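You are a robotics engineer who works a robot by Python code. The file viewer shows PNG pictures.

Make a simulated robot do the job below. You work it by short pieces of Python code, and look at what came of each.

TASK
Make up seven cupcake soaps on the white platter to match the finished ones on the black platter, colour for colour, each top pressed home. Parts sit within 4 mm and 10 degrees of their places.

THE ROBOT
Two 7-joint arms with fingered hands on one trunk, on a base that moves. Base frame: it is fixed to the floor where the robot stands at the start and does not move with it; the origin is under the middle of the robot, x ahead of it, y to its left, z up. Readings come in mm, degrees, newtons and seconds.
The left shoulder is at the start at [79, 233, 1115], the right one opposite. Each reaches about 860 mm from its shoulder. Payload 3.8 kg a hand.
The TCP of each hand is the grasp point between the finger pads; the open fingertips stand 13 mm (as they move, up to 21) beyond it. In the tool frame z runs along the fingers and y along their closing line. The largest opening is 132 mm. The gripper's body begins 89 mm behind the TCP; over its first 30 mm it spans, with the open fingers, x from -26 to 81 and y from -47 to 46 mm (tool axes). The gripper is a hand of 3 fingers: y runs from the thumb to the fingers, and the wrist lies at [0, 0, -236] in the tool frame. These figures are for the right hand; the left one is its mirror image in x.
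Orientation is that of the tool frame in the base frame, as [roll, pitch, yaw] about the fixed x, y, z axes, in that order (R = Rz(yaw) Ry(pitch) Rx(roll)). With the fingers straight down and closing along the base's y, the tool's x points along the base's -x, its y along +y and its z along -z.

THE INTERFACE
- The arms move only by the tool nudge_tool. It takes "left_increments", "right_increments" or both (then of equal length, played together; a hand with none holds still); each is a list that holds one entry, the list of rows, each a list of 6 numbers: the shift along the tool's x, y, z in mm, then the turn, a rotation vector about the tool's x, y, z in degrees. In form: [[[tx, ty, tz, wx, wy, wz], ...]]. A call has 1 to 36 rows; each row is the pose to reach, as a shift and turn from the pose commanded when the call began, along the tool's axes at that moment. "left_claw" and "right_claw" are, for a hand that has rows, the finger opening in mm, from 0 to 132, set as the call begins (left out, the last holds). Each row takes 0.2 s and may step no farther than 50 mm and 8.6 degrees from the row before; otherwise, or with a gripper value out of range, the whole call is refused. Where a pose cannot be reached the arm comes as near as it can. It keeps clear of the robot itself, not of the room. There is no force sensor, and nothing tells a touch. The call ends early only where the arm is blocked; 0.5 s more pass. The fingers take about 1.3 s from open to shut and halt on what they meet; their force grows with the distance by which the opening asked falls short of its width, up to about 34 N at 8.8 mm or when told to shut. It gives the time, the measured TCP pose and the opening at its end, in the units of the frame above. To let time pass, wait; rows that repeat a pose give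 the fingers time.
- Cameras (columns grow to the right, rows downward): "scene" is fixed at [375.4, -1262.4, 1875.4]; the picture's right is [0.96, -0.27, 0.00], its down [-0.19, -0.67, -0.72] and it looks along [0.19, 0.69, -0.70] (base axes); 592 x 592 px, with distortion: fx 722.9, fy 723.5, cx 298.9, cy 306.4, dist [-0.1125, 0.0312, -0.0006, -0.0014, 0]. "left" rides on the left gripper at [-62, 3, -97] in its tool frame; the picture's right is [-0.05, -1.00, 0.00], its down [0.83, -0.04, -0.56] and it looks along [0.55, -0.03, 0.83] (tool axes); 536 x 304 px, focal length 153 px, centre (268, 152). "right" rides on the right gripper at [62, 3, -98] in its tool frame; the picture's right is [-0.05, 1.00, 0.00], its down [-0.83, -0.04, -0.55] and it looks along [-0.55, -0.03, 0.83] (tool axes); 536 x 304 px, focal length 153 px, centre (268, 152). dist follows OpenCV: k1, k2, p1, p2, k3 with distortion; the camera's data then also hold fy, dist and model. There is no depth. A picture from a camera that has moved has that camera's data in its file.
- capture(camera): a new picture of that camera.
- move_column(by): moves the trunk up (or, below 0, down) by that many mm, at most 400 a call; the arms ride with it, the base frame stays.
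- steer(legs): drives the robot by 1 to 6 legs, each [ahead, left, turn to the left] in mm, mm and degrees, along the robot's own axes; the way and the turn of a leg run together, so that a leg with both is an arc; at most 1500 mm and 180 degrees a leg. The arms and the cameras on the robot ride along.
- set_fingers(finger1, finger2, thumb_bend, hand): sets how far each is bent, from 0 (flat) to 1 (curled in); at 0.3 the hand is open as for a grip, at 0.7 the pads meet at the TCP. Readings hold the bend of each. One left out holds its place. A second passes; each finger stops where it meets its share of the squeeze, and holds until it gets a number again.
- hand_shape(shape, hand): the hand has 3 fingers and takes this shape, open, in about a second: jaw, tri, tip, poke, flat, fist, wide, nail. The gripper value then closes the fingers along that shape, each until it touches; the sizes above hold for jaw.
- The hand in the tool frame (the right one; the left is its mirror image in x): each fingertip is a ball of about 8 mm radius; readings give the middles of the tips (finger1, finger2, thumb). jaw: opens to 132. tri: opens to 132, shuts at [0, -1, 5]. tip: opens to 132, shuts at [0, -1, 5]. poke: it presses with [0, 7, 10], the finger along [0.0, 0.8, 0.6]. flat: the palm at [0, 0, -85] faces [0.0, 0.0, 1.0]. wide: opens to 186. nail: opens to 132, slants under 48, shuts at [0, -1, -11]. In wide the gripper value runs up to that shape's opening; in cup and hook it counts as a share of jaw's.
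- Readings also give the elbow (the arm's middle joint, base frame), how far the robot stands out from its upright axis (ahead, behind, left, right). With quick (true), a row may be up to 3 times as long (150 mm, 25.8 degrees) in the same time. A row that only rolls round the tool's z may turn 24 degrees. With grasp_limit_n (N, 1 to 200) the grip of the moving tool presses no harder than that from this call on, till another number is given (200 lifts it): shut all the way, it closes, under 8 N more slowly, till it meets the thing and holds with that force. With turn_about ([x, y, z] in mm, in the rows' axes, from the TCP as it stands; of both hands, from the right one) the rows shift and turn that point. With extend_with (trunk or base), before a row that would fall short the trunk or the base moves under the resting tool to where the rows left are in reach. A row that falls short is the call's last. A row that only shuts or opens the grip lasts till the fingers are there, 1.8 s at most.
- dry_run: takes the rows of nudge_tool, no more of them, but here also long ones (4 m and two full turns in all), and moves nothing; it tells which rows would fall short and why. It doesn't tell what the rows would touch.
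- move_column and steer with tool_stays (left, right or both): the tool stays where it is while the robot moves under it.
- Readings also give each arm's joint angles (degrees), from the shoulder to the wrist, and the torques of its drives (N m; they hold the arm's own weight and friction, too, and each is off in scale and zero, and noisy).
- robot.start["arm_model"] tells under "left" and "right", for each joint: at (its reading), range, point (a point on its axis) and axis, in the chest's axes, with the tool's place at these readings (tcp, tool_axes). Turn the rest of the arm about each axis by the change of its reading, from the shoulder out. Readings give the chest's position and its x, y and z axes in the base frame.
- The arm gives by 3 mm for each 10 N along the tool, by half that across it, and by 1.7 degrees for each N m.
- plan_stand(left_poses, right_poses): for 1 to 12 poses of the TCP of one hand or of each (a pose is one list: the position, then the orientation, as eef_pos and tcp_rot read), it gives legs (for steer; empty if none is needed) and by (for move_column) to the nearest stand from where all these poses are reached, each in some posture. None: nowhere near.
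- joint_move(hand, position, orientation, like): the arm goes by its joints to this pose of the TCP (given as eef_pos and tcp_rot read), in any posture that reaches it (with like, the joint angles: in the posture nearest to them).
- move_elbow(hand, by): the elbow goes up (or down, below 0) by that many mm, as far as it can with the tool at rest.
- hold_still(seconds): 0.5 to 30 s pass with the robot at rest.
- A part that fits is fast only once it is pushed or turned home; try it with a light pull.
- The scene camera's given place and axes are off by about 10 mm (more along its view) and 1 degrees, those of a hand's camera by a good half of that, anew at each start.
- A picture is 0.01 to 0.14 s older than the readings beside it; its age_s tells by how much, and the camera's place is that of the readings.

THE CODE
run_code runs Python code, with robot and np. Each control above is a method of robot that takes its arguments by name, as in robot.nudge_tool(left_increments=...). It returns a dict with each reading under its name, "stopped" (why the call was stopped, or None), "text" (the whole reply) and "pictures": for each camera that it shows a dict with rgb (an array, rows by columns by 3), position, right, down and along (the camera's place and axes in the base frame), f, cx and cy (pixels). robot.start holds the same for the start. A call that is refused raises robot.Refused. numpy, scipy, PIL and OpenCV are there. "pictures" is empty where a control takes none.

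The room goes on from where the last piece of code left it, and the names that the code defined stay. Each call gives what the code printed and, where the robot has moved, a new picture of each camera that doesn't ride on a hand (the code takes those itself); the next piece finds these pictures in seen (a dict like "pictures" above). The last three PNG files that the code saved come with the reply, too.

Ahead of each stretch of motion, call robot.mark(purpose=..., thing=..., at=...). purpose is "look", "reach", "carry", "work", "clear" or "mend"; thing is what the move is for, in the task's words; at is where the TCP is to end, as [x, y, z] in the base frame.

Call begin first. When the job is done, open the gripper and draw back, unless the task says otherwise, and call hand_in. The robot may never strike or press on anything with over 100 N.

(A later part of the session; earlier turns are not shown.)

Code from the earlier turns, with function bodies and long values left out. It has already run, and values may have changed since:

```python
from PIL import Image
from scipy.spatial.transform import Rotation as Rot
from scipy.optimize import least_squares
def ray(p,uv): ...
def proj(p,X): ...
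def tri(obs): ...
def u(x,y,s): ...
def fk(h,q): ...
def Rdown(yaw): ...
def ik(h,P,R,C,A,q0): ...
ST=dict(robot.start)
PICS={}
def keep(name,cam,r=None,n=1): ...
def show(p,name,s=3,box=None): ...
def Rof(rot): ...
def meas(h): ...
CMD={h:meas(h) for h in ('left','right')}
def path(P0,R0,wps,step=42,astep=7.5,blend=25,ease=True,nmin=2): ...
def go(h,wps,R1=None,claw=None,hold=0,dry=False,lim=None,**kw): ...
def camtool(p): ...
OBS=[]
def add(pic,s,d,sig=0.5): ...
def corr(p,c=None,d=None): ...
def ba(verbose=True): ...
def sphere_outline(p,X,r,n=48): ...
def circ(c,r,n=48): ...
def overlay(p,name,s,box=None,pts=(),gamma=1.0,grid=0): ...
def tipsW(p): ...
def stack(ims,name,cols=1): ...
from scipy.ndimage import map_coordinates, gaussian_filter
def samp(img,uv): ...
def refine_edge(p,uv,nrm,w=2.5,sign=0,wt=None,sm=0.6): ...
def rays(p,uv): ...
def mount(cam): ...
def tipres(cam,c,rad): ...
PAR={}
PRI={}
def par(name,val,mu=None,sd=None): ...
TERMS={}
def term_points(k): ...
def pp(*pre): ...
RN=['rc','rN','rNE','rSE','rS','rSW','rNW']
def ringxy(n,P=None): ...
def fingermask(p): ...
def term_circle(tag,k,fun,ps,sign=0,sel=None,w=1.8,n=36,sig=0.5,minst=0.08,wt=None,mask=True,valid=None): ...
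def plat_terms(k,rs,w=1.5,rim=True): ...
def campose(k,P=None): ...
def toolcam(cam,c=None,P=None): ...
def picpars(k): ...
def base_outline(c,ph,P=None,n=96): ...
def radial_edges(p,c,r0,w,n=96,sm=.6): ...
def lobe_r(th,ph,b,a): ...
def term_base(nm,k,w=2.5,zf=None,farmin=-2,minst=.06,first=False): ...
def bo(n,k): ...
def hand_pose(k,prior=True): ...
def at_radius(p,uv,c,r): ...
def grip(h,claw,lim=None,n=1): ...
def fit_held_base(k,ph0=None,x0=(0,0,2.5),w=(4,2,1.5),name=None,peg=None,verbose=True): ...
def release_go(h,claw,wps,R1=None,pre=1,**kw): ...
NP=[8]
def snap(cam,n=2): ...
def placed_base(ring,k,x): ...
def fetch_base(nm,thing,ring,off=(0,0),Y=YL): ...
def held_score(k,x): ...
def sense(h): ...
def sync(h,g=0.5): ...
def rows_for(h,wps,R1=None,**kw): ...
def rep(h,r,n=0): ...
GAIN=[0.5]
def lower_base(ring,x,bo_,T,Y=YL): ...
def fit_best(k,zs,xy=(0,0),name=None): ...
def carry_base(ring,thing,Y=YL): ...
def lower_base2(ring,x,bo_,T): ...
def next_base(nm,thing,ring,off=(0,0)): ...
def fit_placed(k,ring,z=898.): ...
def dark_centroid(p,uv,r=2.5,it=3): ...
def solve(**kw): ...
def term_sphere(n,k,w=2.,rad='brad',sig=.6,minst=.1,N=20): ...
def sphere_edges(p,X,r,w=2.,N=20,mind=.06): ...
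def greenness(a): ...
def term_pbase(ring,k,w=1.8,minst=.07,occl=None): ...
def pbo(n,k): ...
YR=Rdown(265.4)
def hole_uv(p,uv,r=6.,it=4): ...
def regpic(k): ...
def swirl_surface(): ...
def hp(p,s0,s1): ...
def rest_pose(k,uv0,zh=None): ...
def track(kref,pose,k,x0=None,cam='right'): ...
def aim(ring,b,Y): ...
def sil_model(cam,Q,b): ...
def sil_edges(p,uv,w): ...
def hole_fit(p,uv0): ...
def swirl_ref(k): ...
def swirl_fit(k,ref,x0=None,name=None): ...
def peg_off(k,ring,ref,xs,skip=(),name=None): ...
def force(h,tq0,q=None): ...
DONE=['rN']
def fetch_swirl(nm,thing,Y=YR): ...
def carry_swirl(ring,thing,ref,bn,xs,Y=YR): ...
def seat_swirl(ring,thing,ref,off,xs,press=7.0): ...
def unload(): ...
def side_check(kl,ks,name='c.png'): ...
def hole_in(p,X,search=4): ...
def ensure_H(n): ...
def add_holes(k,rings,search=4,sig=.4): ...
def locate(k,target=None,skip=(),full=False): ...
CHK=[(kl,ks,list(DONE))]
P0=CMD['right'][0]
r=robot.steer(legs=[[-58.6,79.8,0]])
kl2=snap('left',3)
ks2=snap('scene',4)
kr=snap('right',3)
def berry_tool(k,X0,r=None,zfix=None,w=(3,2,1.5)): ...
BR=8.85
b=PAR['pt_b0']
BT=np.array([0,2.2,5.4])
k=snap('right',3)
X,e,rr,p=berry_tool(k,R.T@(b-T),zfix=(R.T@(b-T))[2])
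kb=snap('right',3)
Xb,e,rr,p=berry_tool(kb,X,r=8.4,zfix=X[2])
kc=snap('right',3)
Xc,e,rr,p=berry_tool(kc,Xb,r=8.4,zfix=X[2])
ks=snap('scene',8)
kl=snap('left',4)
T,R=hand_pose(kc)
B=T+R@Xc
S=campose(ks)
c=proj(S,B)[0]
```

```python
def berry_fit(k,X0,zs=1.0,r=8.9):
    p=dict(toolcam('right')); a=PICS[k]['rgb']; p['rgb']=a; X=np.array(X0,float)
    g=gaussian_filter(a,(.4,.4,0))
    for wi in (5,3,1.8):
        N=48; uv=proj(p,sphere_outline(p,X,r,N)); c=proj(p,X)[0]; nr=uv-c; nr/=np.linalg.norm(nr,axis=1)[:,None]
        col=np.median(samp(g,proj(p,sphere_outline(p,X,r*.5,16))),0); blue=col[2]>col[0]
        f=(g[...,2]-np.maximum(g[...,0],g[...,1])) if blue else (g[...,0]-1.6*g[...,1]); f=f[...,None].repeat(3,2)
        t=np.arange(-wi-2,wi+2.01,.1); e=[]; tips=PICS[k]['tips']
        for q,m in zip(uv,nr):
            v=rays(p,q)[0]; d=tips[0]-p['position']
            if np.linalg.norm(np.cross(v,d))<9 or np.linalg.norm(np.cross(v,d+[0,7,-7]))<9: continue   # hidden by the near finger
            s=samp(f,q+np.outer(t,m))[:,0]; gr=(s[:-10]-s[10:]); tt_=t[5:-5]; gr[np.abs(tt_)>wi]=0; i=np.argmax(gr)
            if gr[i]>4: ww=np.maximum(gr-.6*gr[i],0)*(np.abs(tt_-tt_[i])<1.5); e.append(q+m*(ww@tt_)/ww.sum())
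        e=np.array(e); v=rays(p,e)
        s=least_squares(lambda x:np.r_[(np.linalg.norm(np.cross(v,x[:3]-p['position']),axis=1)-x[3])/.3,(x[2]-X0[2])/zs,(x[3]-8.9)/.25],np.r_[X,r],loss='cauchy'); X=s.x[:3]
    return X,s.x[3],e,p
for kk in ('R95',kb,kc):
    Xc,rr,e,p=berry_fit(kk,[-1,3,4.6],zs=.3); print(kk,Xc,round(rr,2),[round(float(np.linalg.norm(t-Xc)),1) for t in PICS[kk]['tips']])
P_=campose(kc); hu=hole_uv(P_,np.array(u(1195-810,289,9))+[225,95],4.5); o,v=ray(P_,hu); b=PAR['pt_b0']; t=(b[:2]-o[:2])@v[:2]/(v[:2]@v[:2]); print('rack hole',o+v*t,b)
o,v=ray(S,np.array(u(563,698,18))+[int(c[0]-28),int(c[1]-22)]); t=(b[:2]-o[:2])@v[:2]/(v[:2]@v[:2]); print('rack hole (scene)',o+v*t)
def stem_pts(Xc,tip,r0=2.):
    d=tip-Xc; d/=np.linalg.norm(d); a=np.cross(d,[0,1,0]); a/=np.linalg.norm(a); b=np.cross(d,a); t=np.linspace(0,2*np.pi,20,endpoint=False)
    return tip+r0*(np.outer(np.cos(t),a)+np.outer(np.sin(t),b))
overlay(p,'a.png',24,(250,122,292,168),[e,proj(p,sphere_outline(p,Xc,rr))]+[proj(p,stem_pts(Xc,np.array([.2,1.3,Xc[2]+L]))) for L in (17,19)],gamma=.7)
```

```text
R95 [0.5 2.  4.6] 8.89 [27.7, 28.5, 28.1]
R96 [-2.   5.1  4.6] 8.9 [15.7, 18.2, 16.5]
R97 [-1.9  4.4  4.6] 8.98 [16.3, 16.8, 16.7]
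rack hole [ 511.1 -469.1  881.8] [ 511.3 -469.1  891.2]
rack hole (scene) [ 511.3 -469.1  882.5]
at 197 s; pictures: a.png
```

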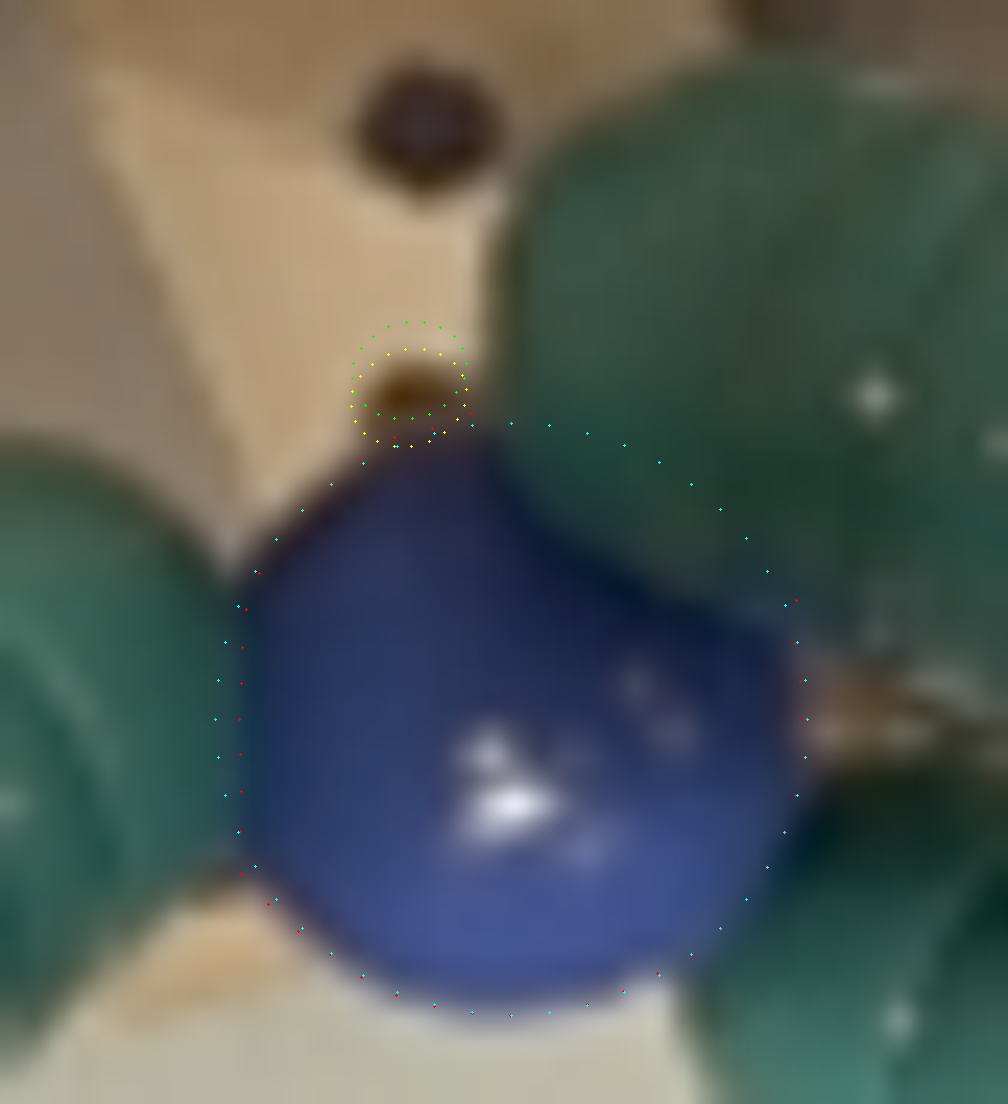

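```python
def upright(Y,d):
    w=Y@d/np.linalg.norm(d); ax=np.cross(w,[0,0,-1]); s=np.linalg.norm(ax)
    return Rot.from_rotvec(ax/max(s,1e-9)*np.arcsin(s)).as_matrix()@Y
tip=np.array([-.3,1.3,Xc[2]+17.5]); Yt=upright(YR,tip-Xc); print(Rot.from_matrix(Yt@YR.T).as_rotvec(degrees=True))
H=PAR['pt_H_rN']; tgt=np.r_[H[:2],937.]-Yt@tip; P0=CMD['right'][0]
GAIN[0]=0
go('right',[P0+[0,10,35],tgt+[0,0,18],tgt],Yt,blend=20,turn=(.1,.85),dry=True)
go('right',[P0+[0,10,35],tgt+[0,0,18],tgt],Yt,blend=20,turn=(.1,.85))
kd=snap('right',4); kl=snap('left',8); ks=snap('scene',4)
Xd,rr,e,p=berry_fit(kd,Xc,zs=.3); print(Xd,rr,ST['right_fingertips'])
def locateH(k,rings):
    for it in range(2):
        pts=add_holes(k,rings,4 if it==0 else 2.5,.4); plat_terms(k,[]); solve(it=3,free=['d_'+k])
    print('locate',k,np.round(PAR['d_'+k]-PRI['d_'+k][0],2).tolist()[:3],{n:(uv-proj(campose(k),PAR['pt_'+n])[0]).round(1).tolist() for n,uv in pts.items()})
locateH(kd,['rNE','rNW']); locateH(kl,['rNW','rSW','rc','rS','rSE'])
T,R=hand_pose(kd,False); B=T+R@Xd; Tp=T+R@tip; print(B,Tp,H)
P_=campose(kd); overlay(P_,'a.png',14,(230,100,310,175),[proj(P_,circ(H,3,16)),proj(P_,stem_pts(B,Tp))],gamma=.7)
L_=campose(kl); c=proj(L_,B)[0]; overlay(L_,'b.png',20,(c[0]-25,c[1]-32,c[0]+25,c[1]+18),[proj(L_,sphere_outline(L_,B,9,24)),proj(L_,[Tp]),proj(L_,[H])],gamma=.7)
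overlay(P_,'c.png',3,None,[proj(P_,[PAR['pt_H_'+n] for n in RN])])
```

```text
[6.  9.7 0. ]
15 every row is in reach
right fingertips at the last pose, as now bent (base frame): [[592.0, 39.0, 955.0], [589.0, 64.0, 957.0], [617.0, 50.0, 953.0]]
t=200.5 n=15 stop=None P=[606.7  49.1 957.3] err=[ 0.7 -1.4 -1.1] rerr=[-0.14, 0.11, 0.1] open=10.2 q=[116.7, 23.4, -64.7, 54.0, -81.6, 97.7, 77.1] trunk=79.0
[-1.6  4.8  4.6] 8.829105951115865 [[12.5, 11.5, 5.1], [-12.8, 17.2, 4.9], [0.2, -11.3, 2.9]]
locate R100 [0.42, -0.22, 0.15] {'H_rNW': [-0.2, -0.2]}
locate L101 [-0.01, 0.71, -0.02] {'H_rNW': [-0.4, 0.2], 'H_rSW': [-0.4, -2.0], 'H_rc': [0.2, 0.3], 'H_rS': [-0.1, -1.8]}
[600.8  51.5 953.6] [601.1  51.7 935.8] [601.   53.2 929.3]
at 200 s; pictures: scene, a.png, b.png, c.png
```

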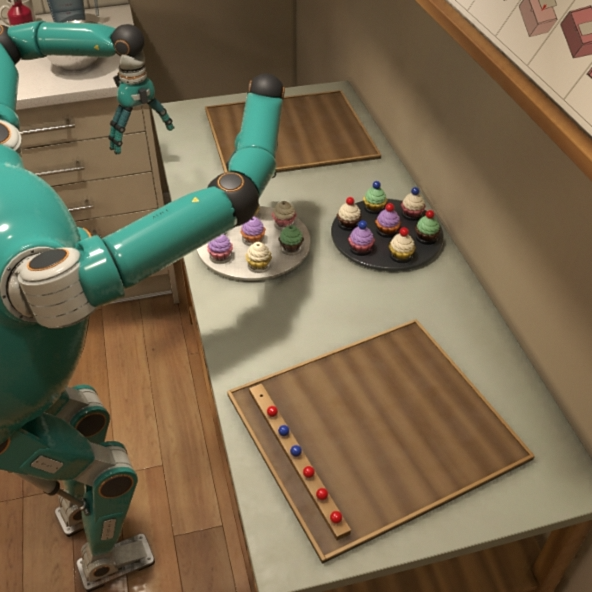

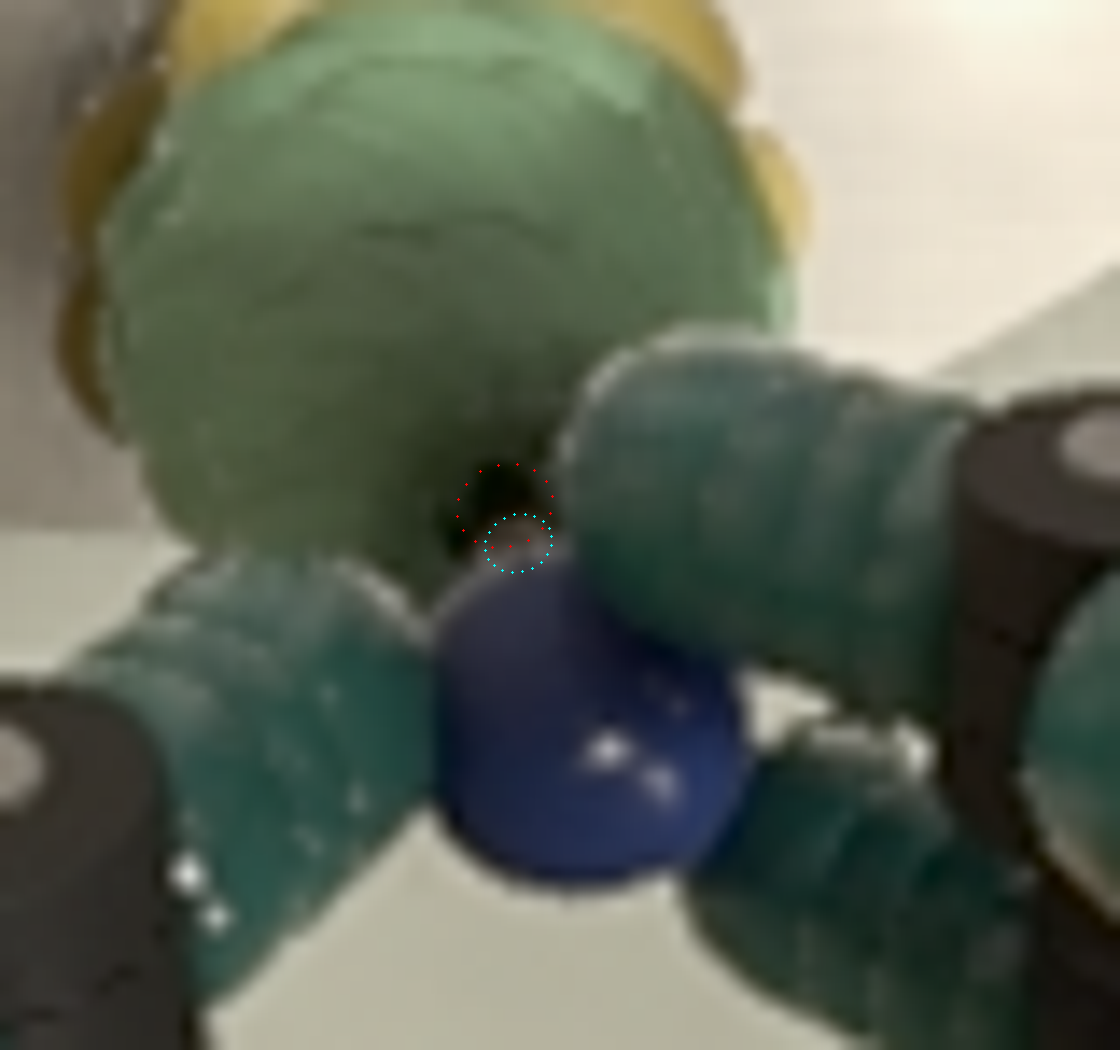

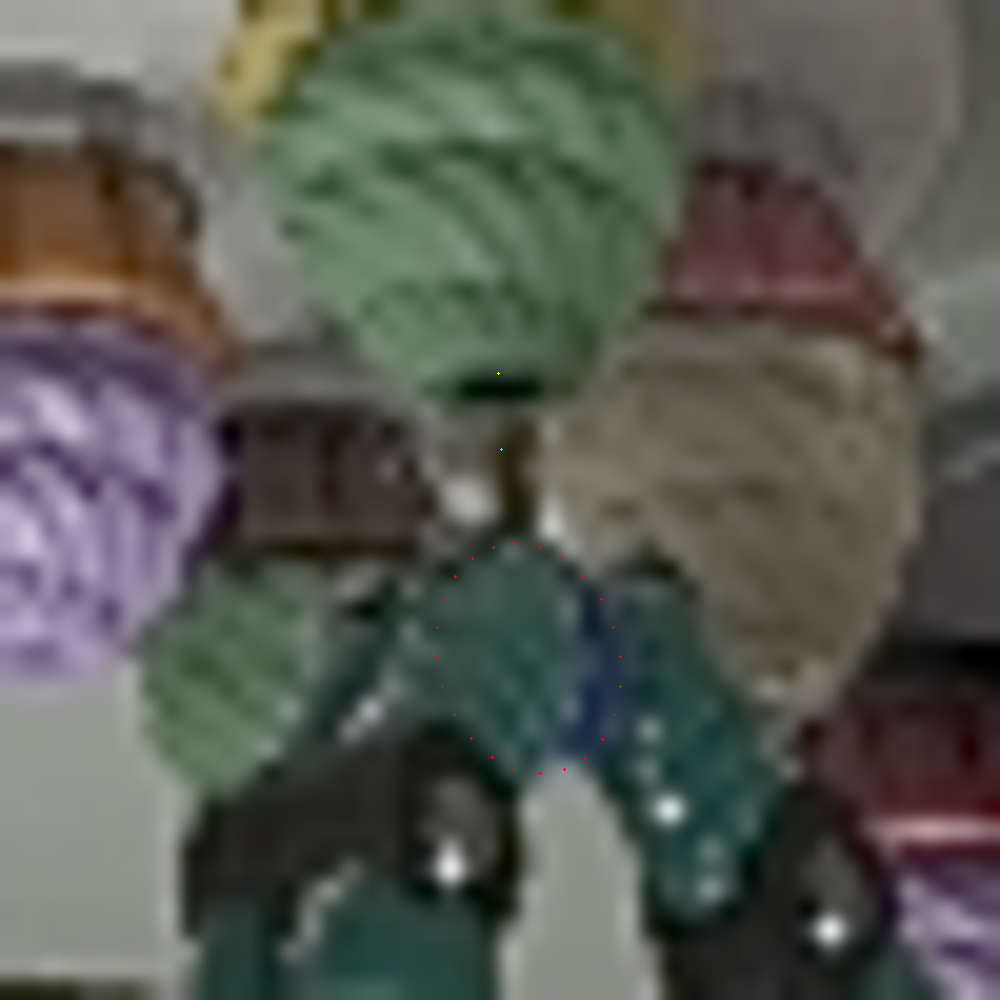

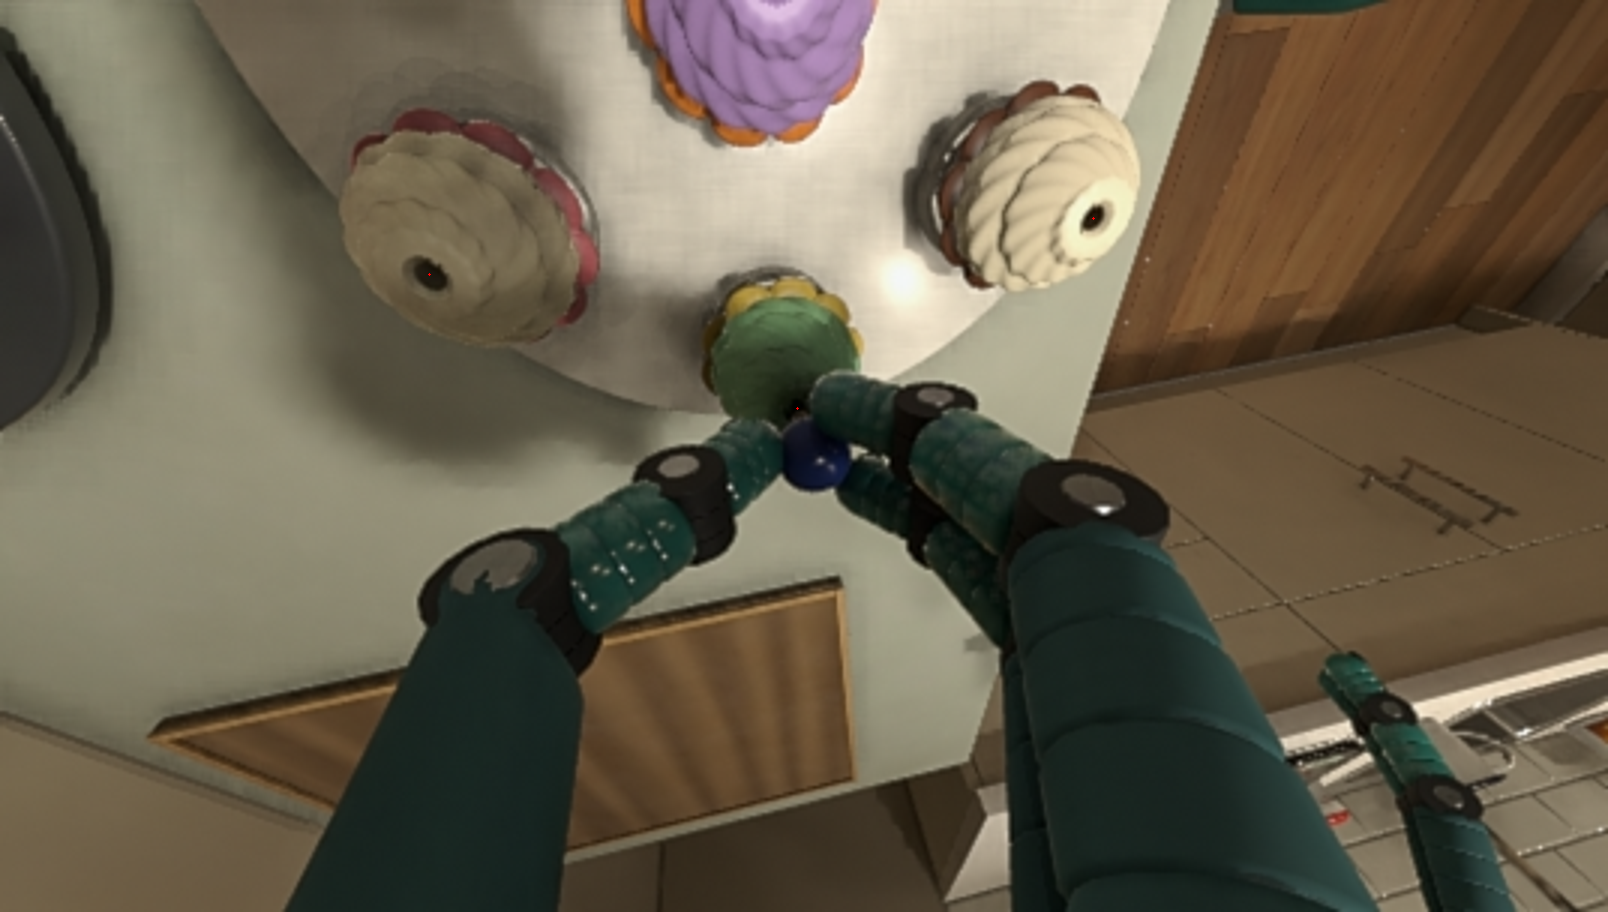

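```python
add(kl,1,{}); OBS[:]=[o for o in OBS if not(o[0]==kl and o[1] in('H_rSW','H_rS'))]; term_points(kl); solve(it=2,free=['d_'+kl])
L_=campose(kl); box=(int(c[0]-25),int(c[1]-32))
uvR=proj(P_,Tp)[0]; uvL=np.array(u(513,425,20))+box
Xt,rs=tri([(P_,uvR),(L_,uvL)]); print('tip',Xt,rs,'L',np.linalg.norm(Xt-B))
tip=R.T@(Xt-T); print('tip tool',tip,Xd)
Yt2=upright(YR,tip-Xd); print(Rot.from_matrix(Yt2@YR.T).as_rotvec(degrees=True))
bias=T-CMD['right'][0]; print(bias)
tgt=np.r_[H[:2],931.2]-Yt2@tip-bias*.85
robot.mark(purpose='work',thing='blue berry',at=list(tgt-[0,0,12]))
go('right',[tgt],Yt2,nmin=2)
def look_berry(ring,Xd,tip,rings,left=True):
    kd=snap('right',3); X2,rr,e,p=berry_fit(kd,Xd,zs=.3); locateH(kd,rings)
    T,R=hand_pose(kd,False); B=T+R@X2; Tp=T+R@(tip+X2-Xd); H=PAR['pt_H_'+ring]
    print(kd,'berry tool',X2,'berry-H',B-H,'tip-H',Tp-H,'T-CMD',T-CMD['right'][0])
    P_=campose(kd); ims=[overlay(P_,None,12,(230,100,310,175),[proj(P_,circ(H,3,16)),proj(P_,stem_pts(B,Tp)),proj(P_,sphere_outline(P_,B,8.9,24))],gamma=.55)]
    if left:
        kl=snap('left',8); PAR['d_'+kl]=PAR['d_'+KL0].copy(); PICS[kl].update({n:PICS[KL0][n] for n in('position','right','down','along')})
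        L_=campose(kl); c=proj(L_,np.r_[H[:2],945])[0]; ims.append(overlay(L_,None,20,(c[0]-22,c[1]-25,c[0]+22,c[1]+20),[proj(L_,sphere_outline(L_,B,9,24)),proj(L_,[Tp]),proj(L_,[H])],gamma=.6))
    stack(ims,'a.png',2); return kd,X2,B,Tp,T
KL0=kl
kd,X2,B,Tp,T=look_berry('rN',Xd,tip,['rNE','rNW']); tq0=np.array(ST['right_joint torques'])
```

```text
tip [601.3  53.2 933.9] [0.4 0.4] L 19.862457625437354
tip tool [-1.7  0.9 24.1] [-1.6  4.8  4.6]
[ 0.6 11.  -0. ]
[ 0.2 -1.4 -1.3]
t=201.4 n=2 stop=None P=[605.7  52.4 955.3] err=[-0.6  0.  -0.4] rerr=[0.26, -0.15, 0.09] open=10.5 q=[119.4, 17.8, -66.7, 43.7, -81.6, 101.9, 73.0] trunk=79.0
locate R103 [-0.21, -0.4, -0.1] {'H_rNW': [-0.1, -0.1]}
R103 berry tool [-1.8  4.5  4.6] berry-H [-0.3  1.  22.2] tip-H [-0.2  1.1  2.3] T-CMD [-0.5 -0.4 -0.6]
at 201 s; pictures: scene, a.png
```

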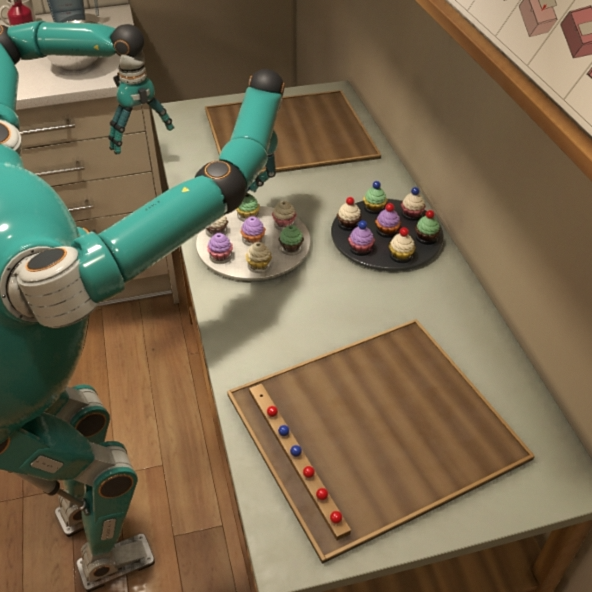

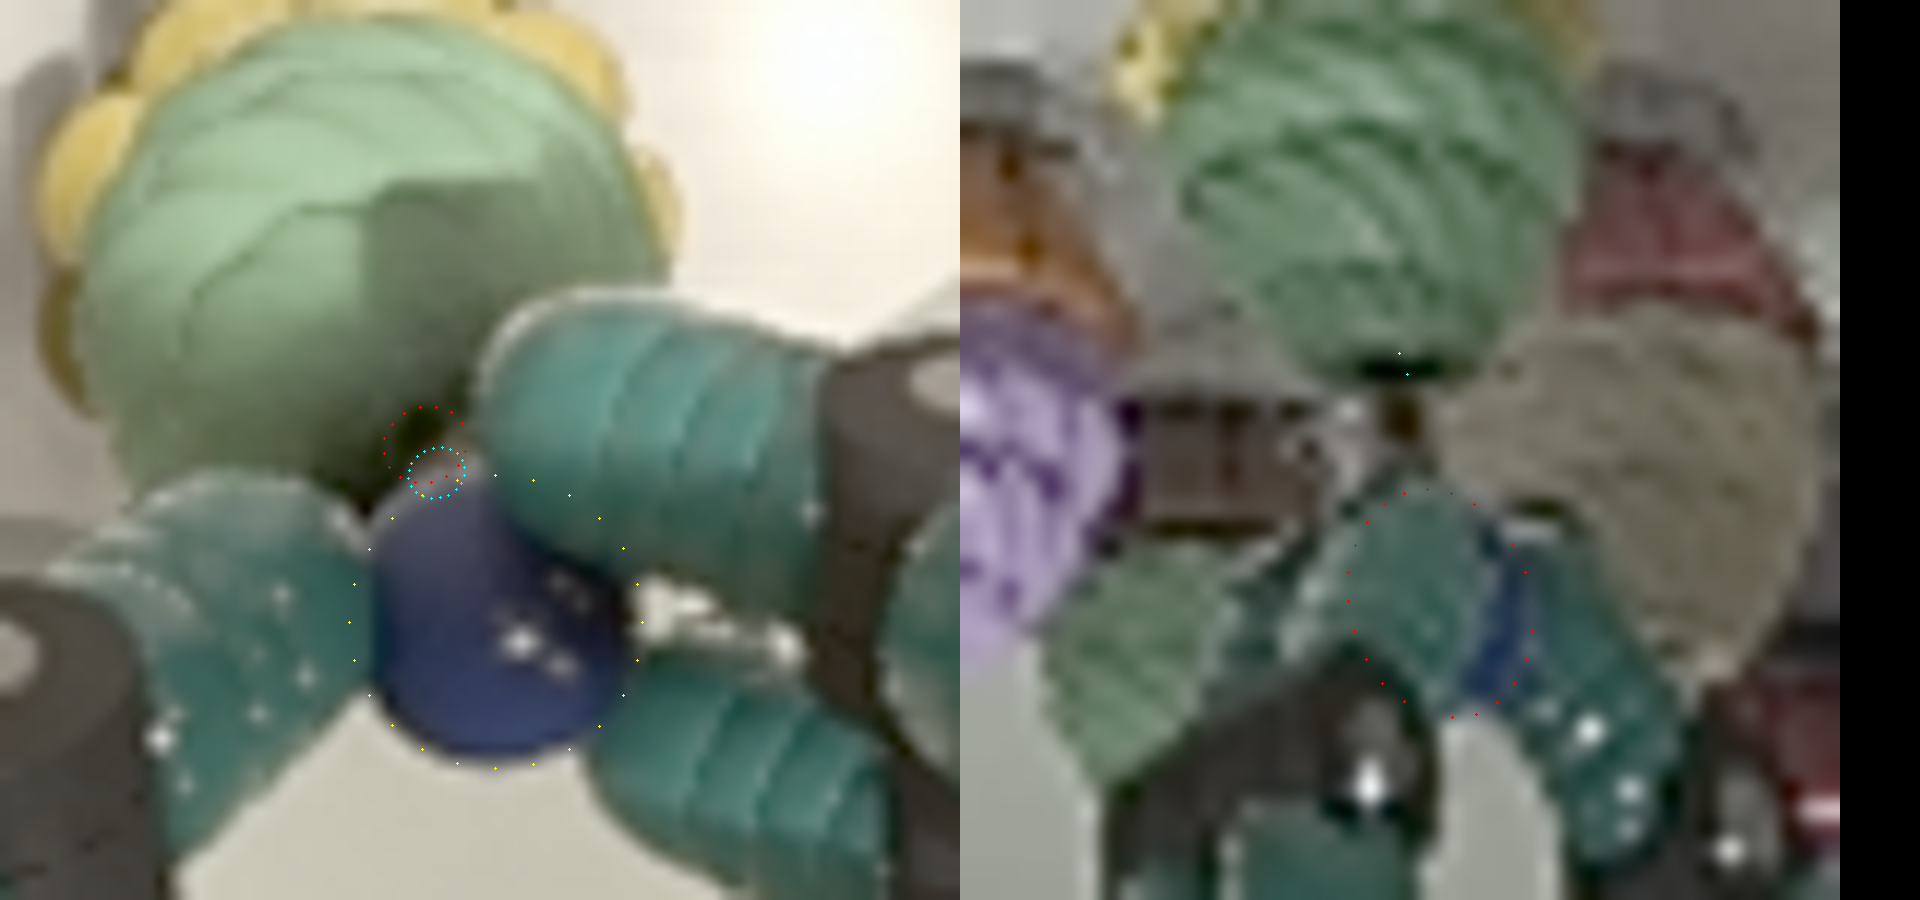

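```python
P0=CMD['right'][0]; off=B-H
go('right',[P0+[.2,-.8,-2],P0+[.2,-.8,-(B[2]-PAR['zk'][0])]],nmin=4,ease=False,blend=1)
kd,X3,B,Tp,T=look_berry('rN',X2,tip,['rNE','rNW']); print('F',force('right',tq0),ST['right_fingertips'],PAR['zk']-PAR['zH'])
```

```text
t=202.4 n=4 stop=None P=[606.3  51.5 943.6] err=[-0.2 -0.   0.3] rerr=[0.02, -0.09, -0.08] open=10.5 q=[118.1, 18.1, -67.1, 45.0, -82.1, 100.8, 73.5] trunk=79.0
locate R105 [0.25, -0.41, 0.45] {'H_rNW': [0.1, -0.0]}
R105 berry tool [-1.8  4.5  4.6] berry-H [-0.3  0.5 10.1] tip-H [-0.5  0.4 -9.7] T-CMD [-0.6 -0.1 -0.3]
F [0.8 0.1 1.4] [[12.5, 11.5, 5.1], [-12.8, 17.2, 4.9], [0.2, -11.4, 3.2]] [9.6]
at 202 s; pictures: scene, a.png
```

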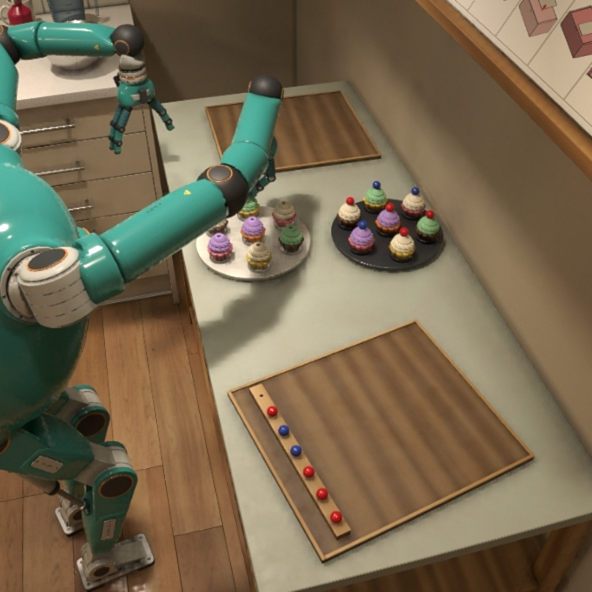

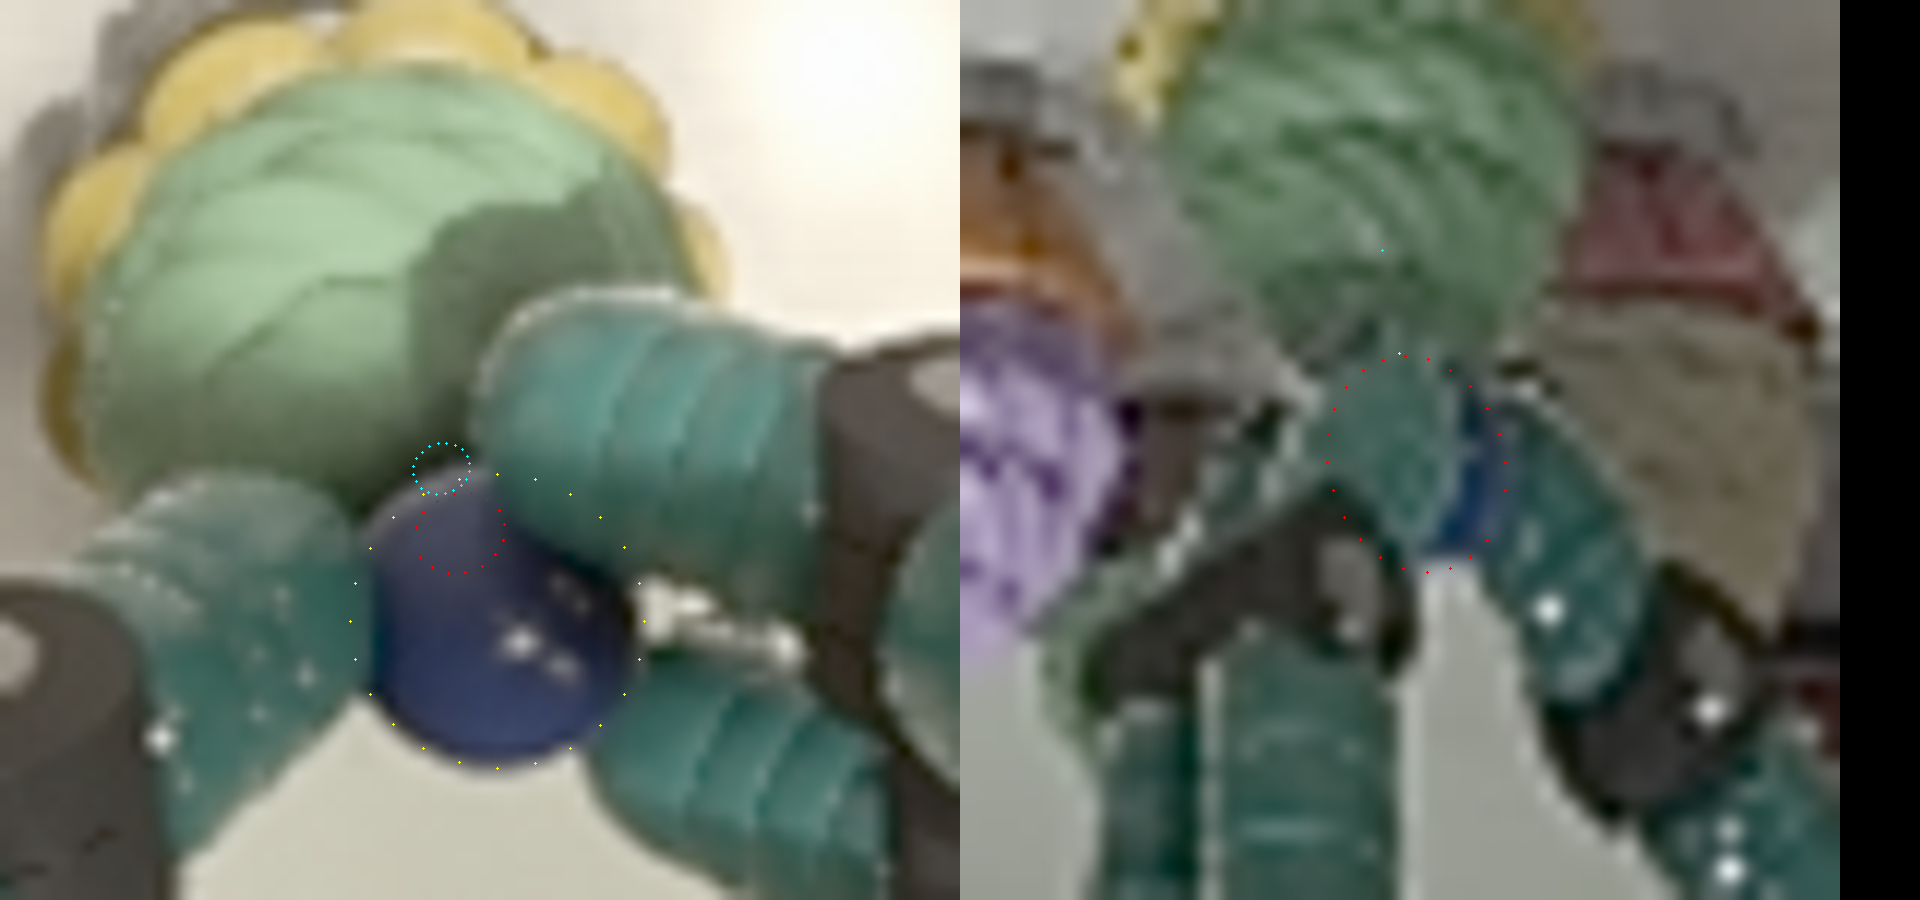

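```python
go('right',[CMD['right'][0]+[0,0,-6.5]],nmin=3,ease=False,claw=0,lim=22)
kd1,X4,B,Tp,T=look_berry('rN',X3,tip,['rNE','rNW']); F=force('right',tq0); print('F',F,ST['right_fingertips'])
Image.open('a.png').save('b.png')
assert np.linalg.norm(X4-X3)<2.5
d=T[2]-CMD['right'][0][2]
go('right',[CMD['right'][0]+[0,0,d+4.5]],nmin=2,ease=False)
kd2,X5,B,Tp,T=look_berry('rN',X4,tip,['rNE','rNW']); print('F',force('right',tq0),ST['right_fingertips'])
```

```text
t=203.3 n=3 stop=None P=[605.5  52.  940.7] err=[-1.   0.5  3.9] rerr=[0.25, -0.13, -0.04] open=11.3 q=[117.8, 18.3, -67.1, 45.4, -82.2, 100.4, 73.6] trunk=79.0
locate R107 [-0.05, -0.72, -0.29] {'H_rNW': [-0.1, 0.1]}
R107 berry tool [-5.1  6.5  4.6] berry-H [-2.4  3.7  8. ] tip-H [ -2.5   3.7 -11.8] T-CMD [-1.1 -0.4  3.7]
F [ 1.7 -1.4  8.5] [[11.2, 9.5, 3.8], [-12.8, 17.2, 4.9], [0.2, -8.5, 2.4]]
Traceback (most recent call last):
  File "code70", line 5, in <module>
    assert np.linalg.norm(X4-X3)<2.5
           ^^^^^^^^^^^^^^^^^^^^^^^^^
AssertionError
at 203 s; pictures: scene, a.png, b.png
```

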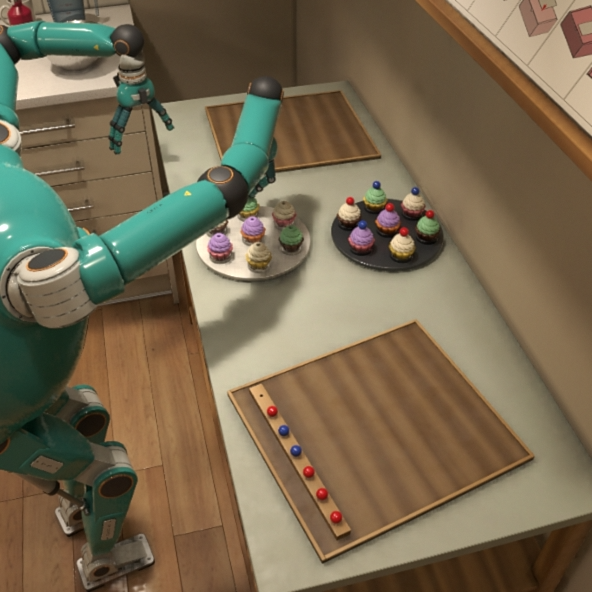

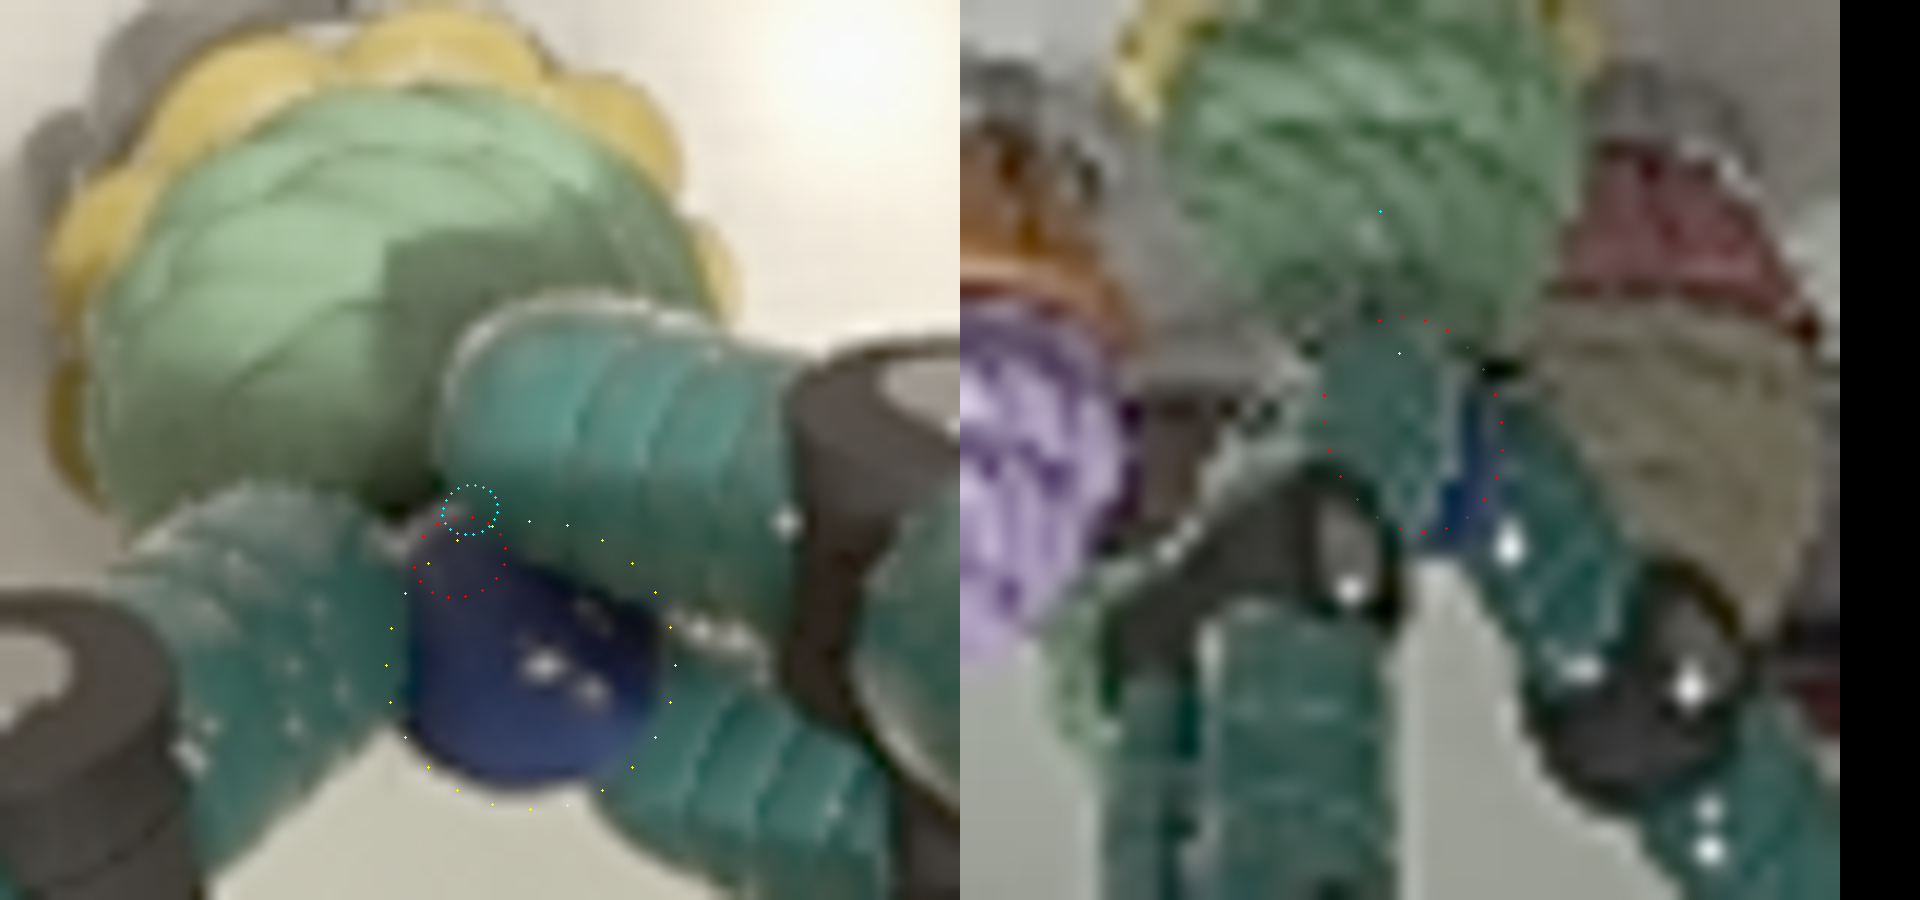

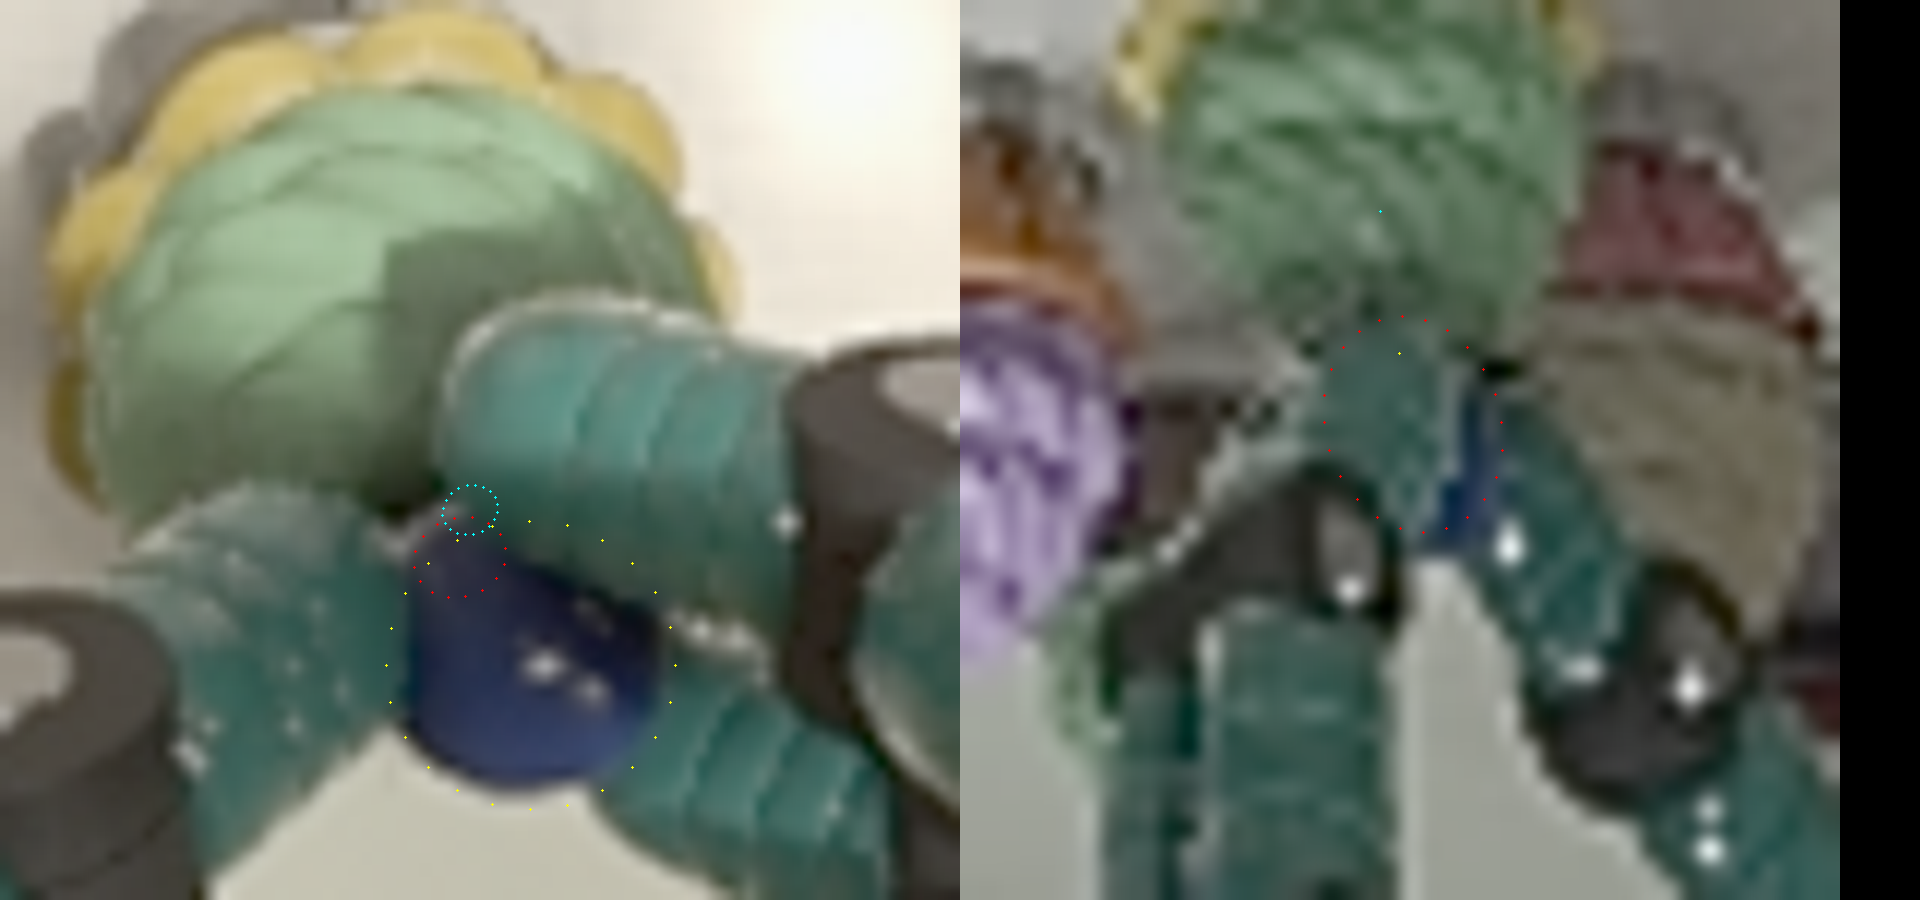

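```python
d=T[2]-CMD['right'][0][2]
go('right',[CMD['right'][0]+[0,0,d+4.5]],nmin=2,ease=False)
kd2,X5,B,Tp,T=look_berry('rN',X3+[-1,1.5,-2],tip,['rNE','rNW']); print('F',force('right',tq0),ST['right_fingertips'])
stack([overlay(PICS[kk],None,8,(225,85,315,175),gamma=.6) for kk in (kd1,kd2)]+[overlay(PICS[kk],None,12,(270,220,330,280),gamma=.7) for kk in ('L108','L%d'%(NP[0]-1))],'b.png',2)
```

```text
t=204.2 n=2 stop=None P=[605.6  51.4 944.1] err=[-0.9 -0.1 -0.9] rerr=[-0.23, 0.11, 0.06] open=9.1 q=[118.3, 18.2, -67.1, 45.1, -82.0, 100.9, 73.5] trunk=79.0
locate R109 [-0.13, -0.18, -0.58] {'H_rNW': [-0.1, 0.2]}
R109 berry tool [-1.3  8.6  2.6] berry-H [-4.1 -0.3 14.3] tip-H [-3.2 -1.4 -7.8] T-CMD [-0.8 -0.6 -0.5]
F [ 0.9 -1.3  0.3] [[11.7, 1.2, 1.3], [-12.2, 19.1, 6.0], [0.4, -6.4, 2.1]]
at 204 s; pictures: scene, a.png, b.png
```

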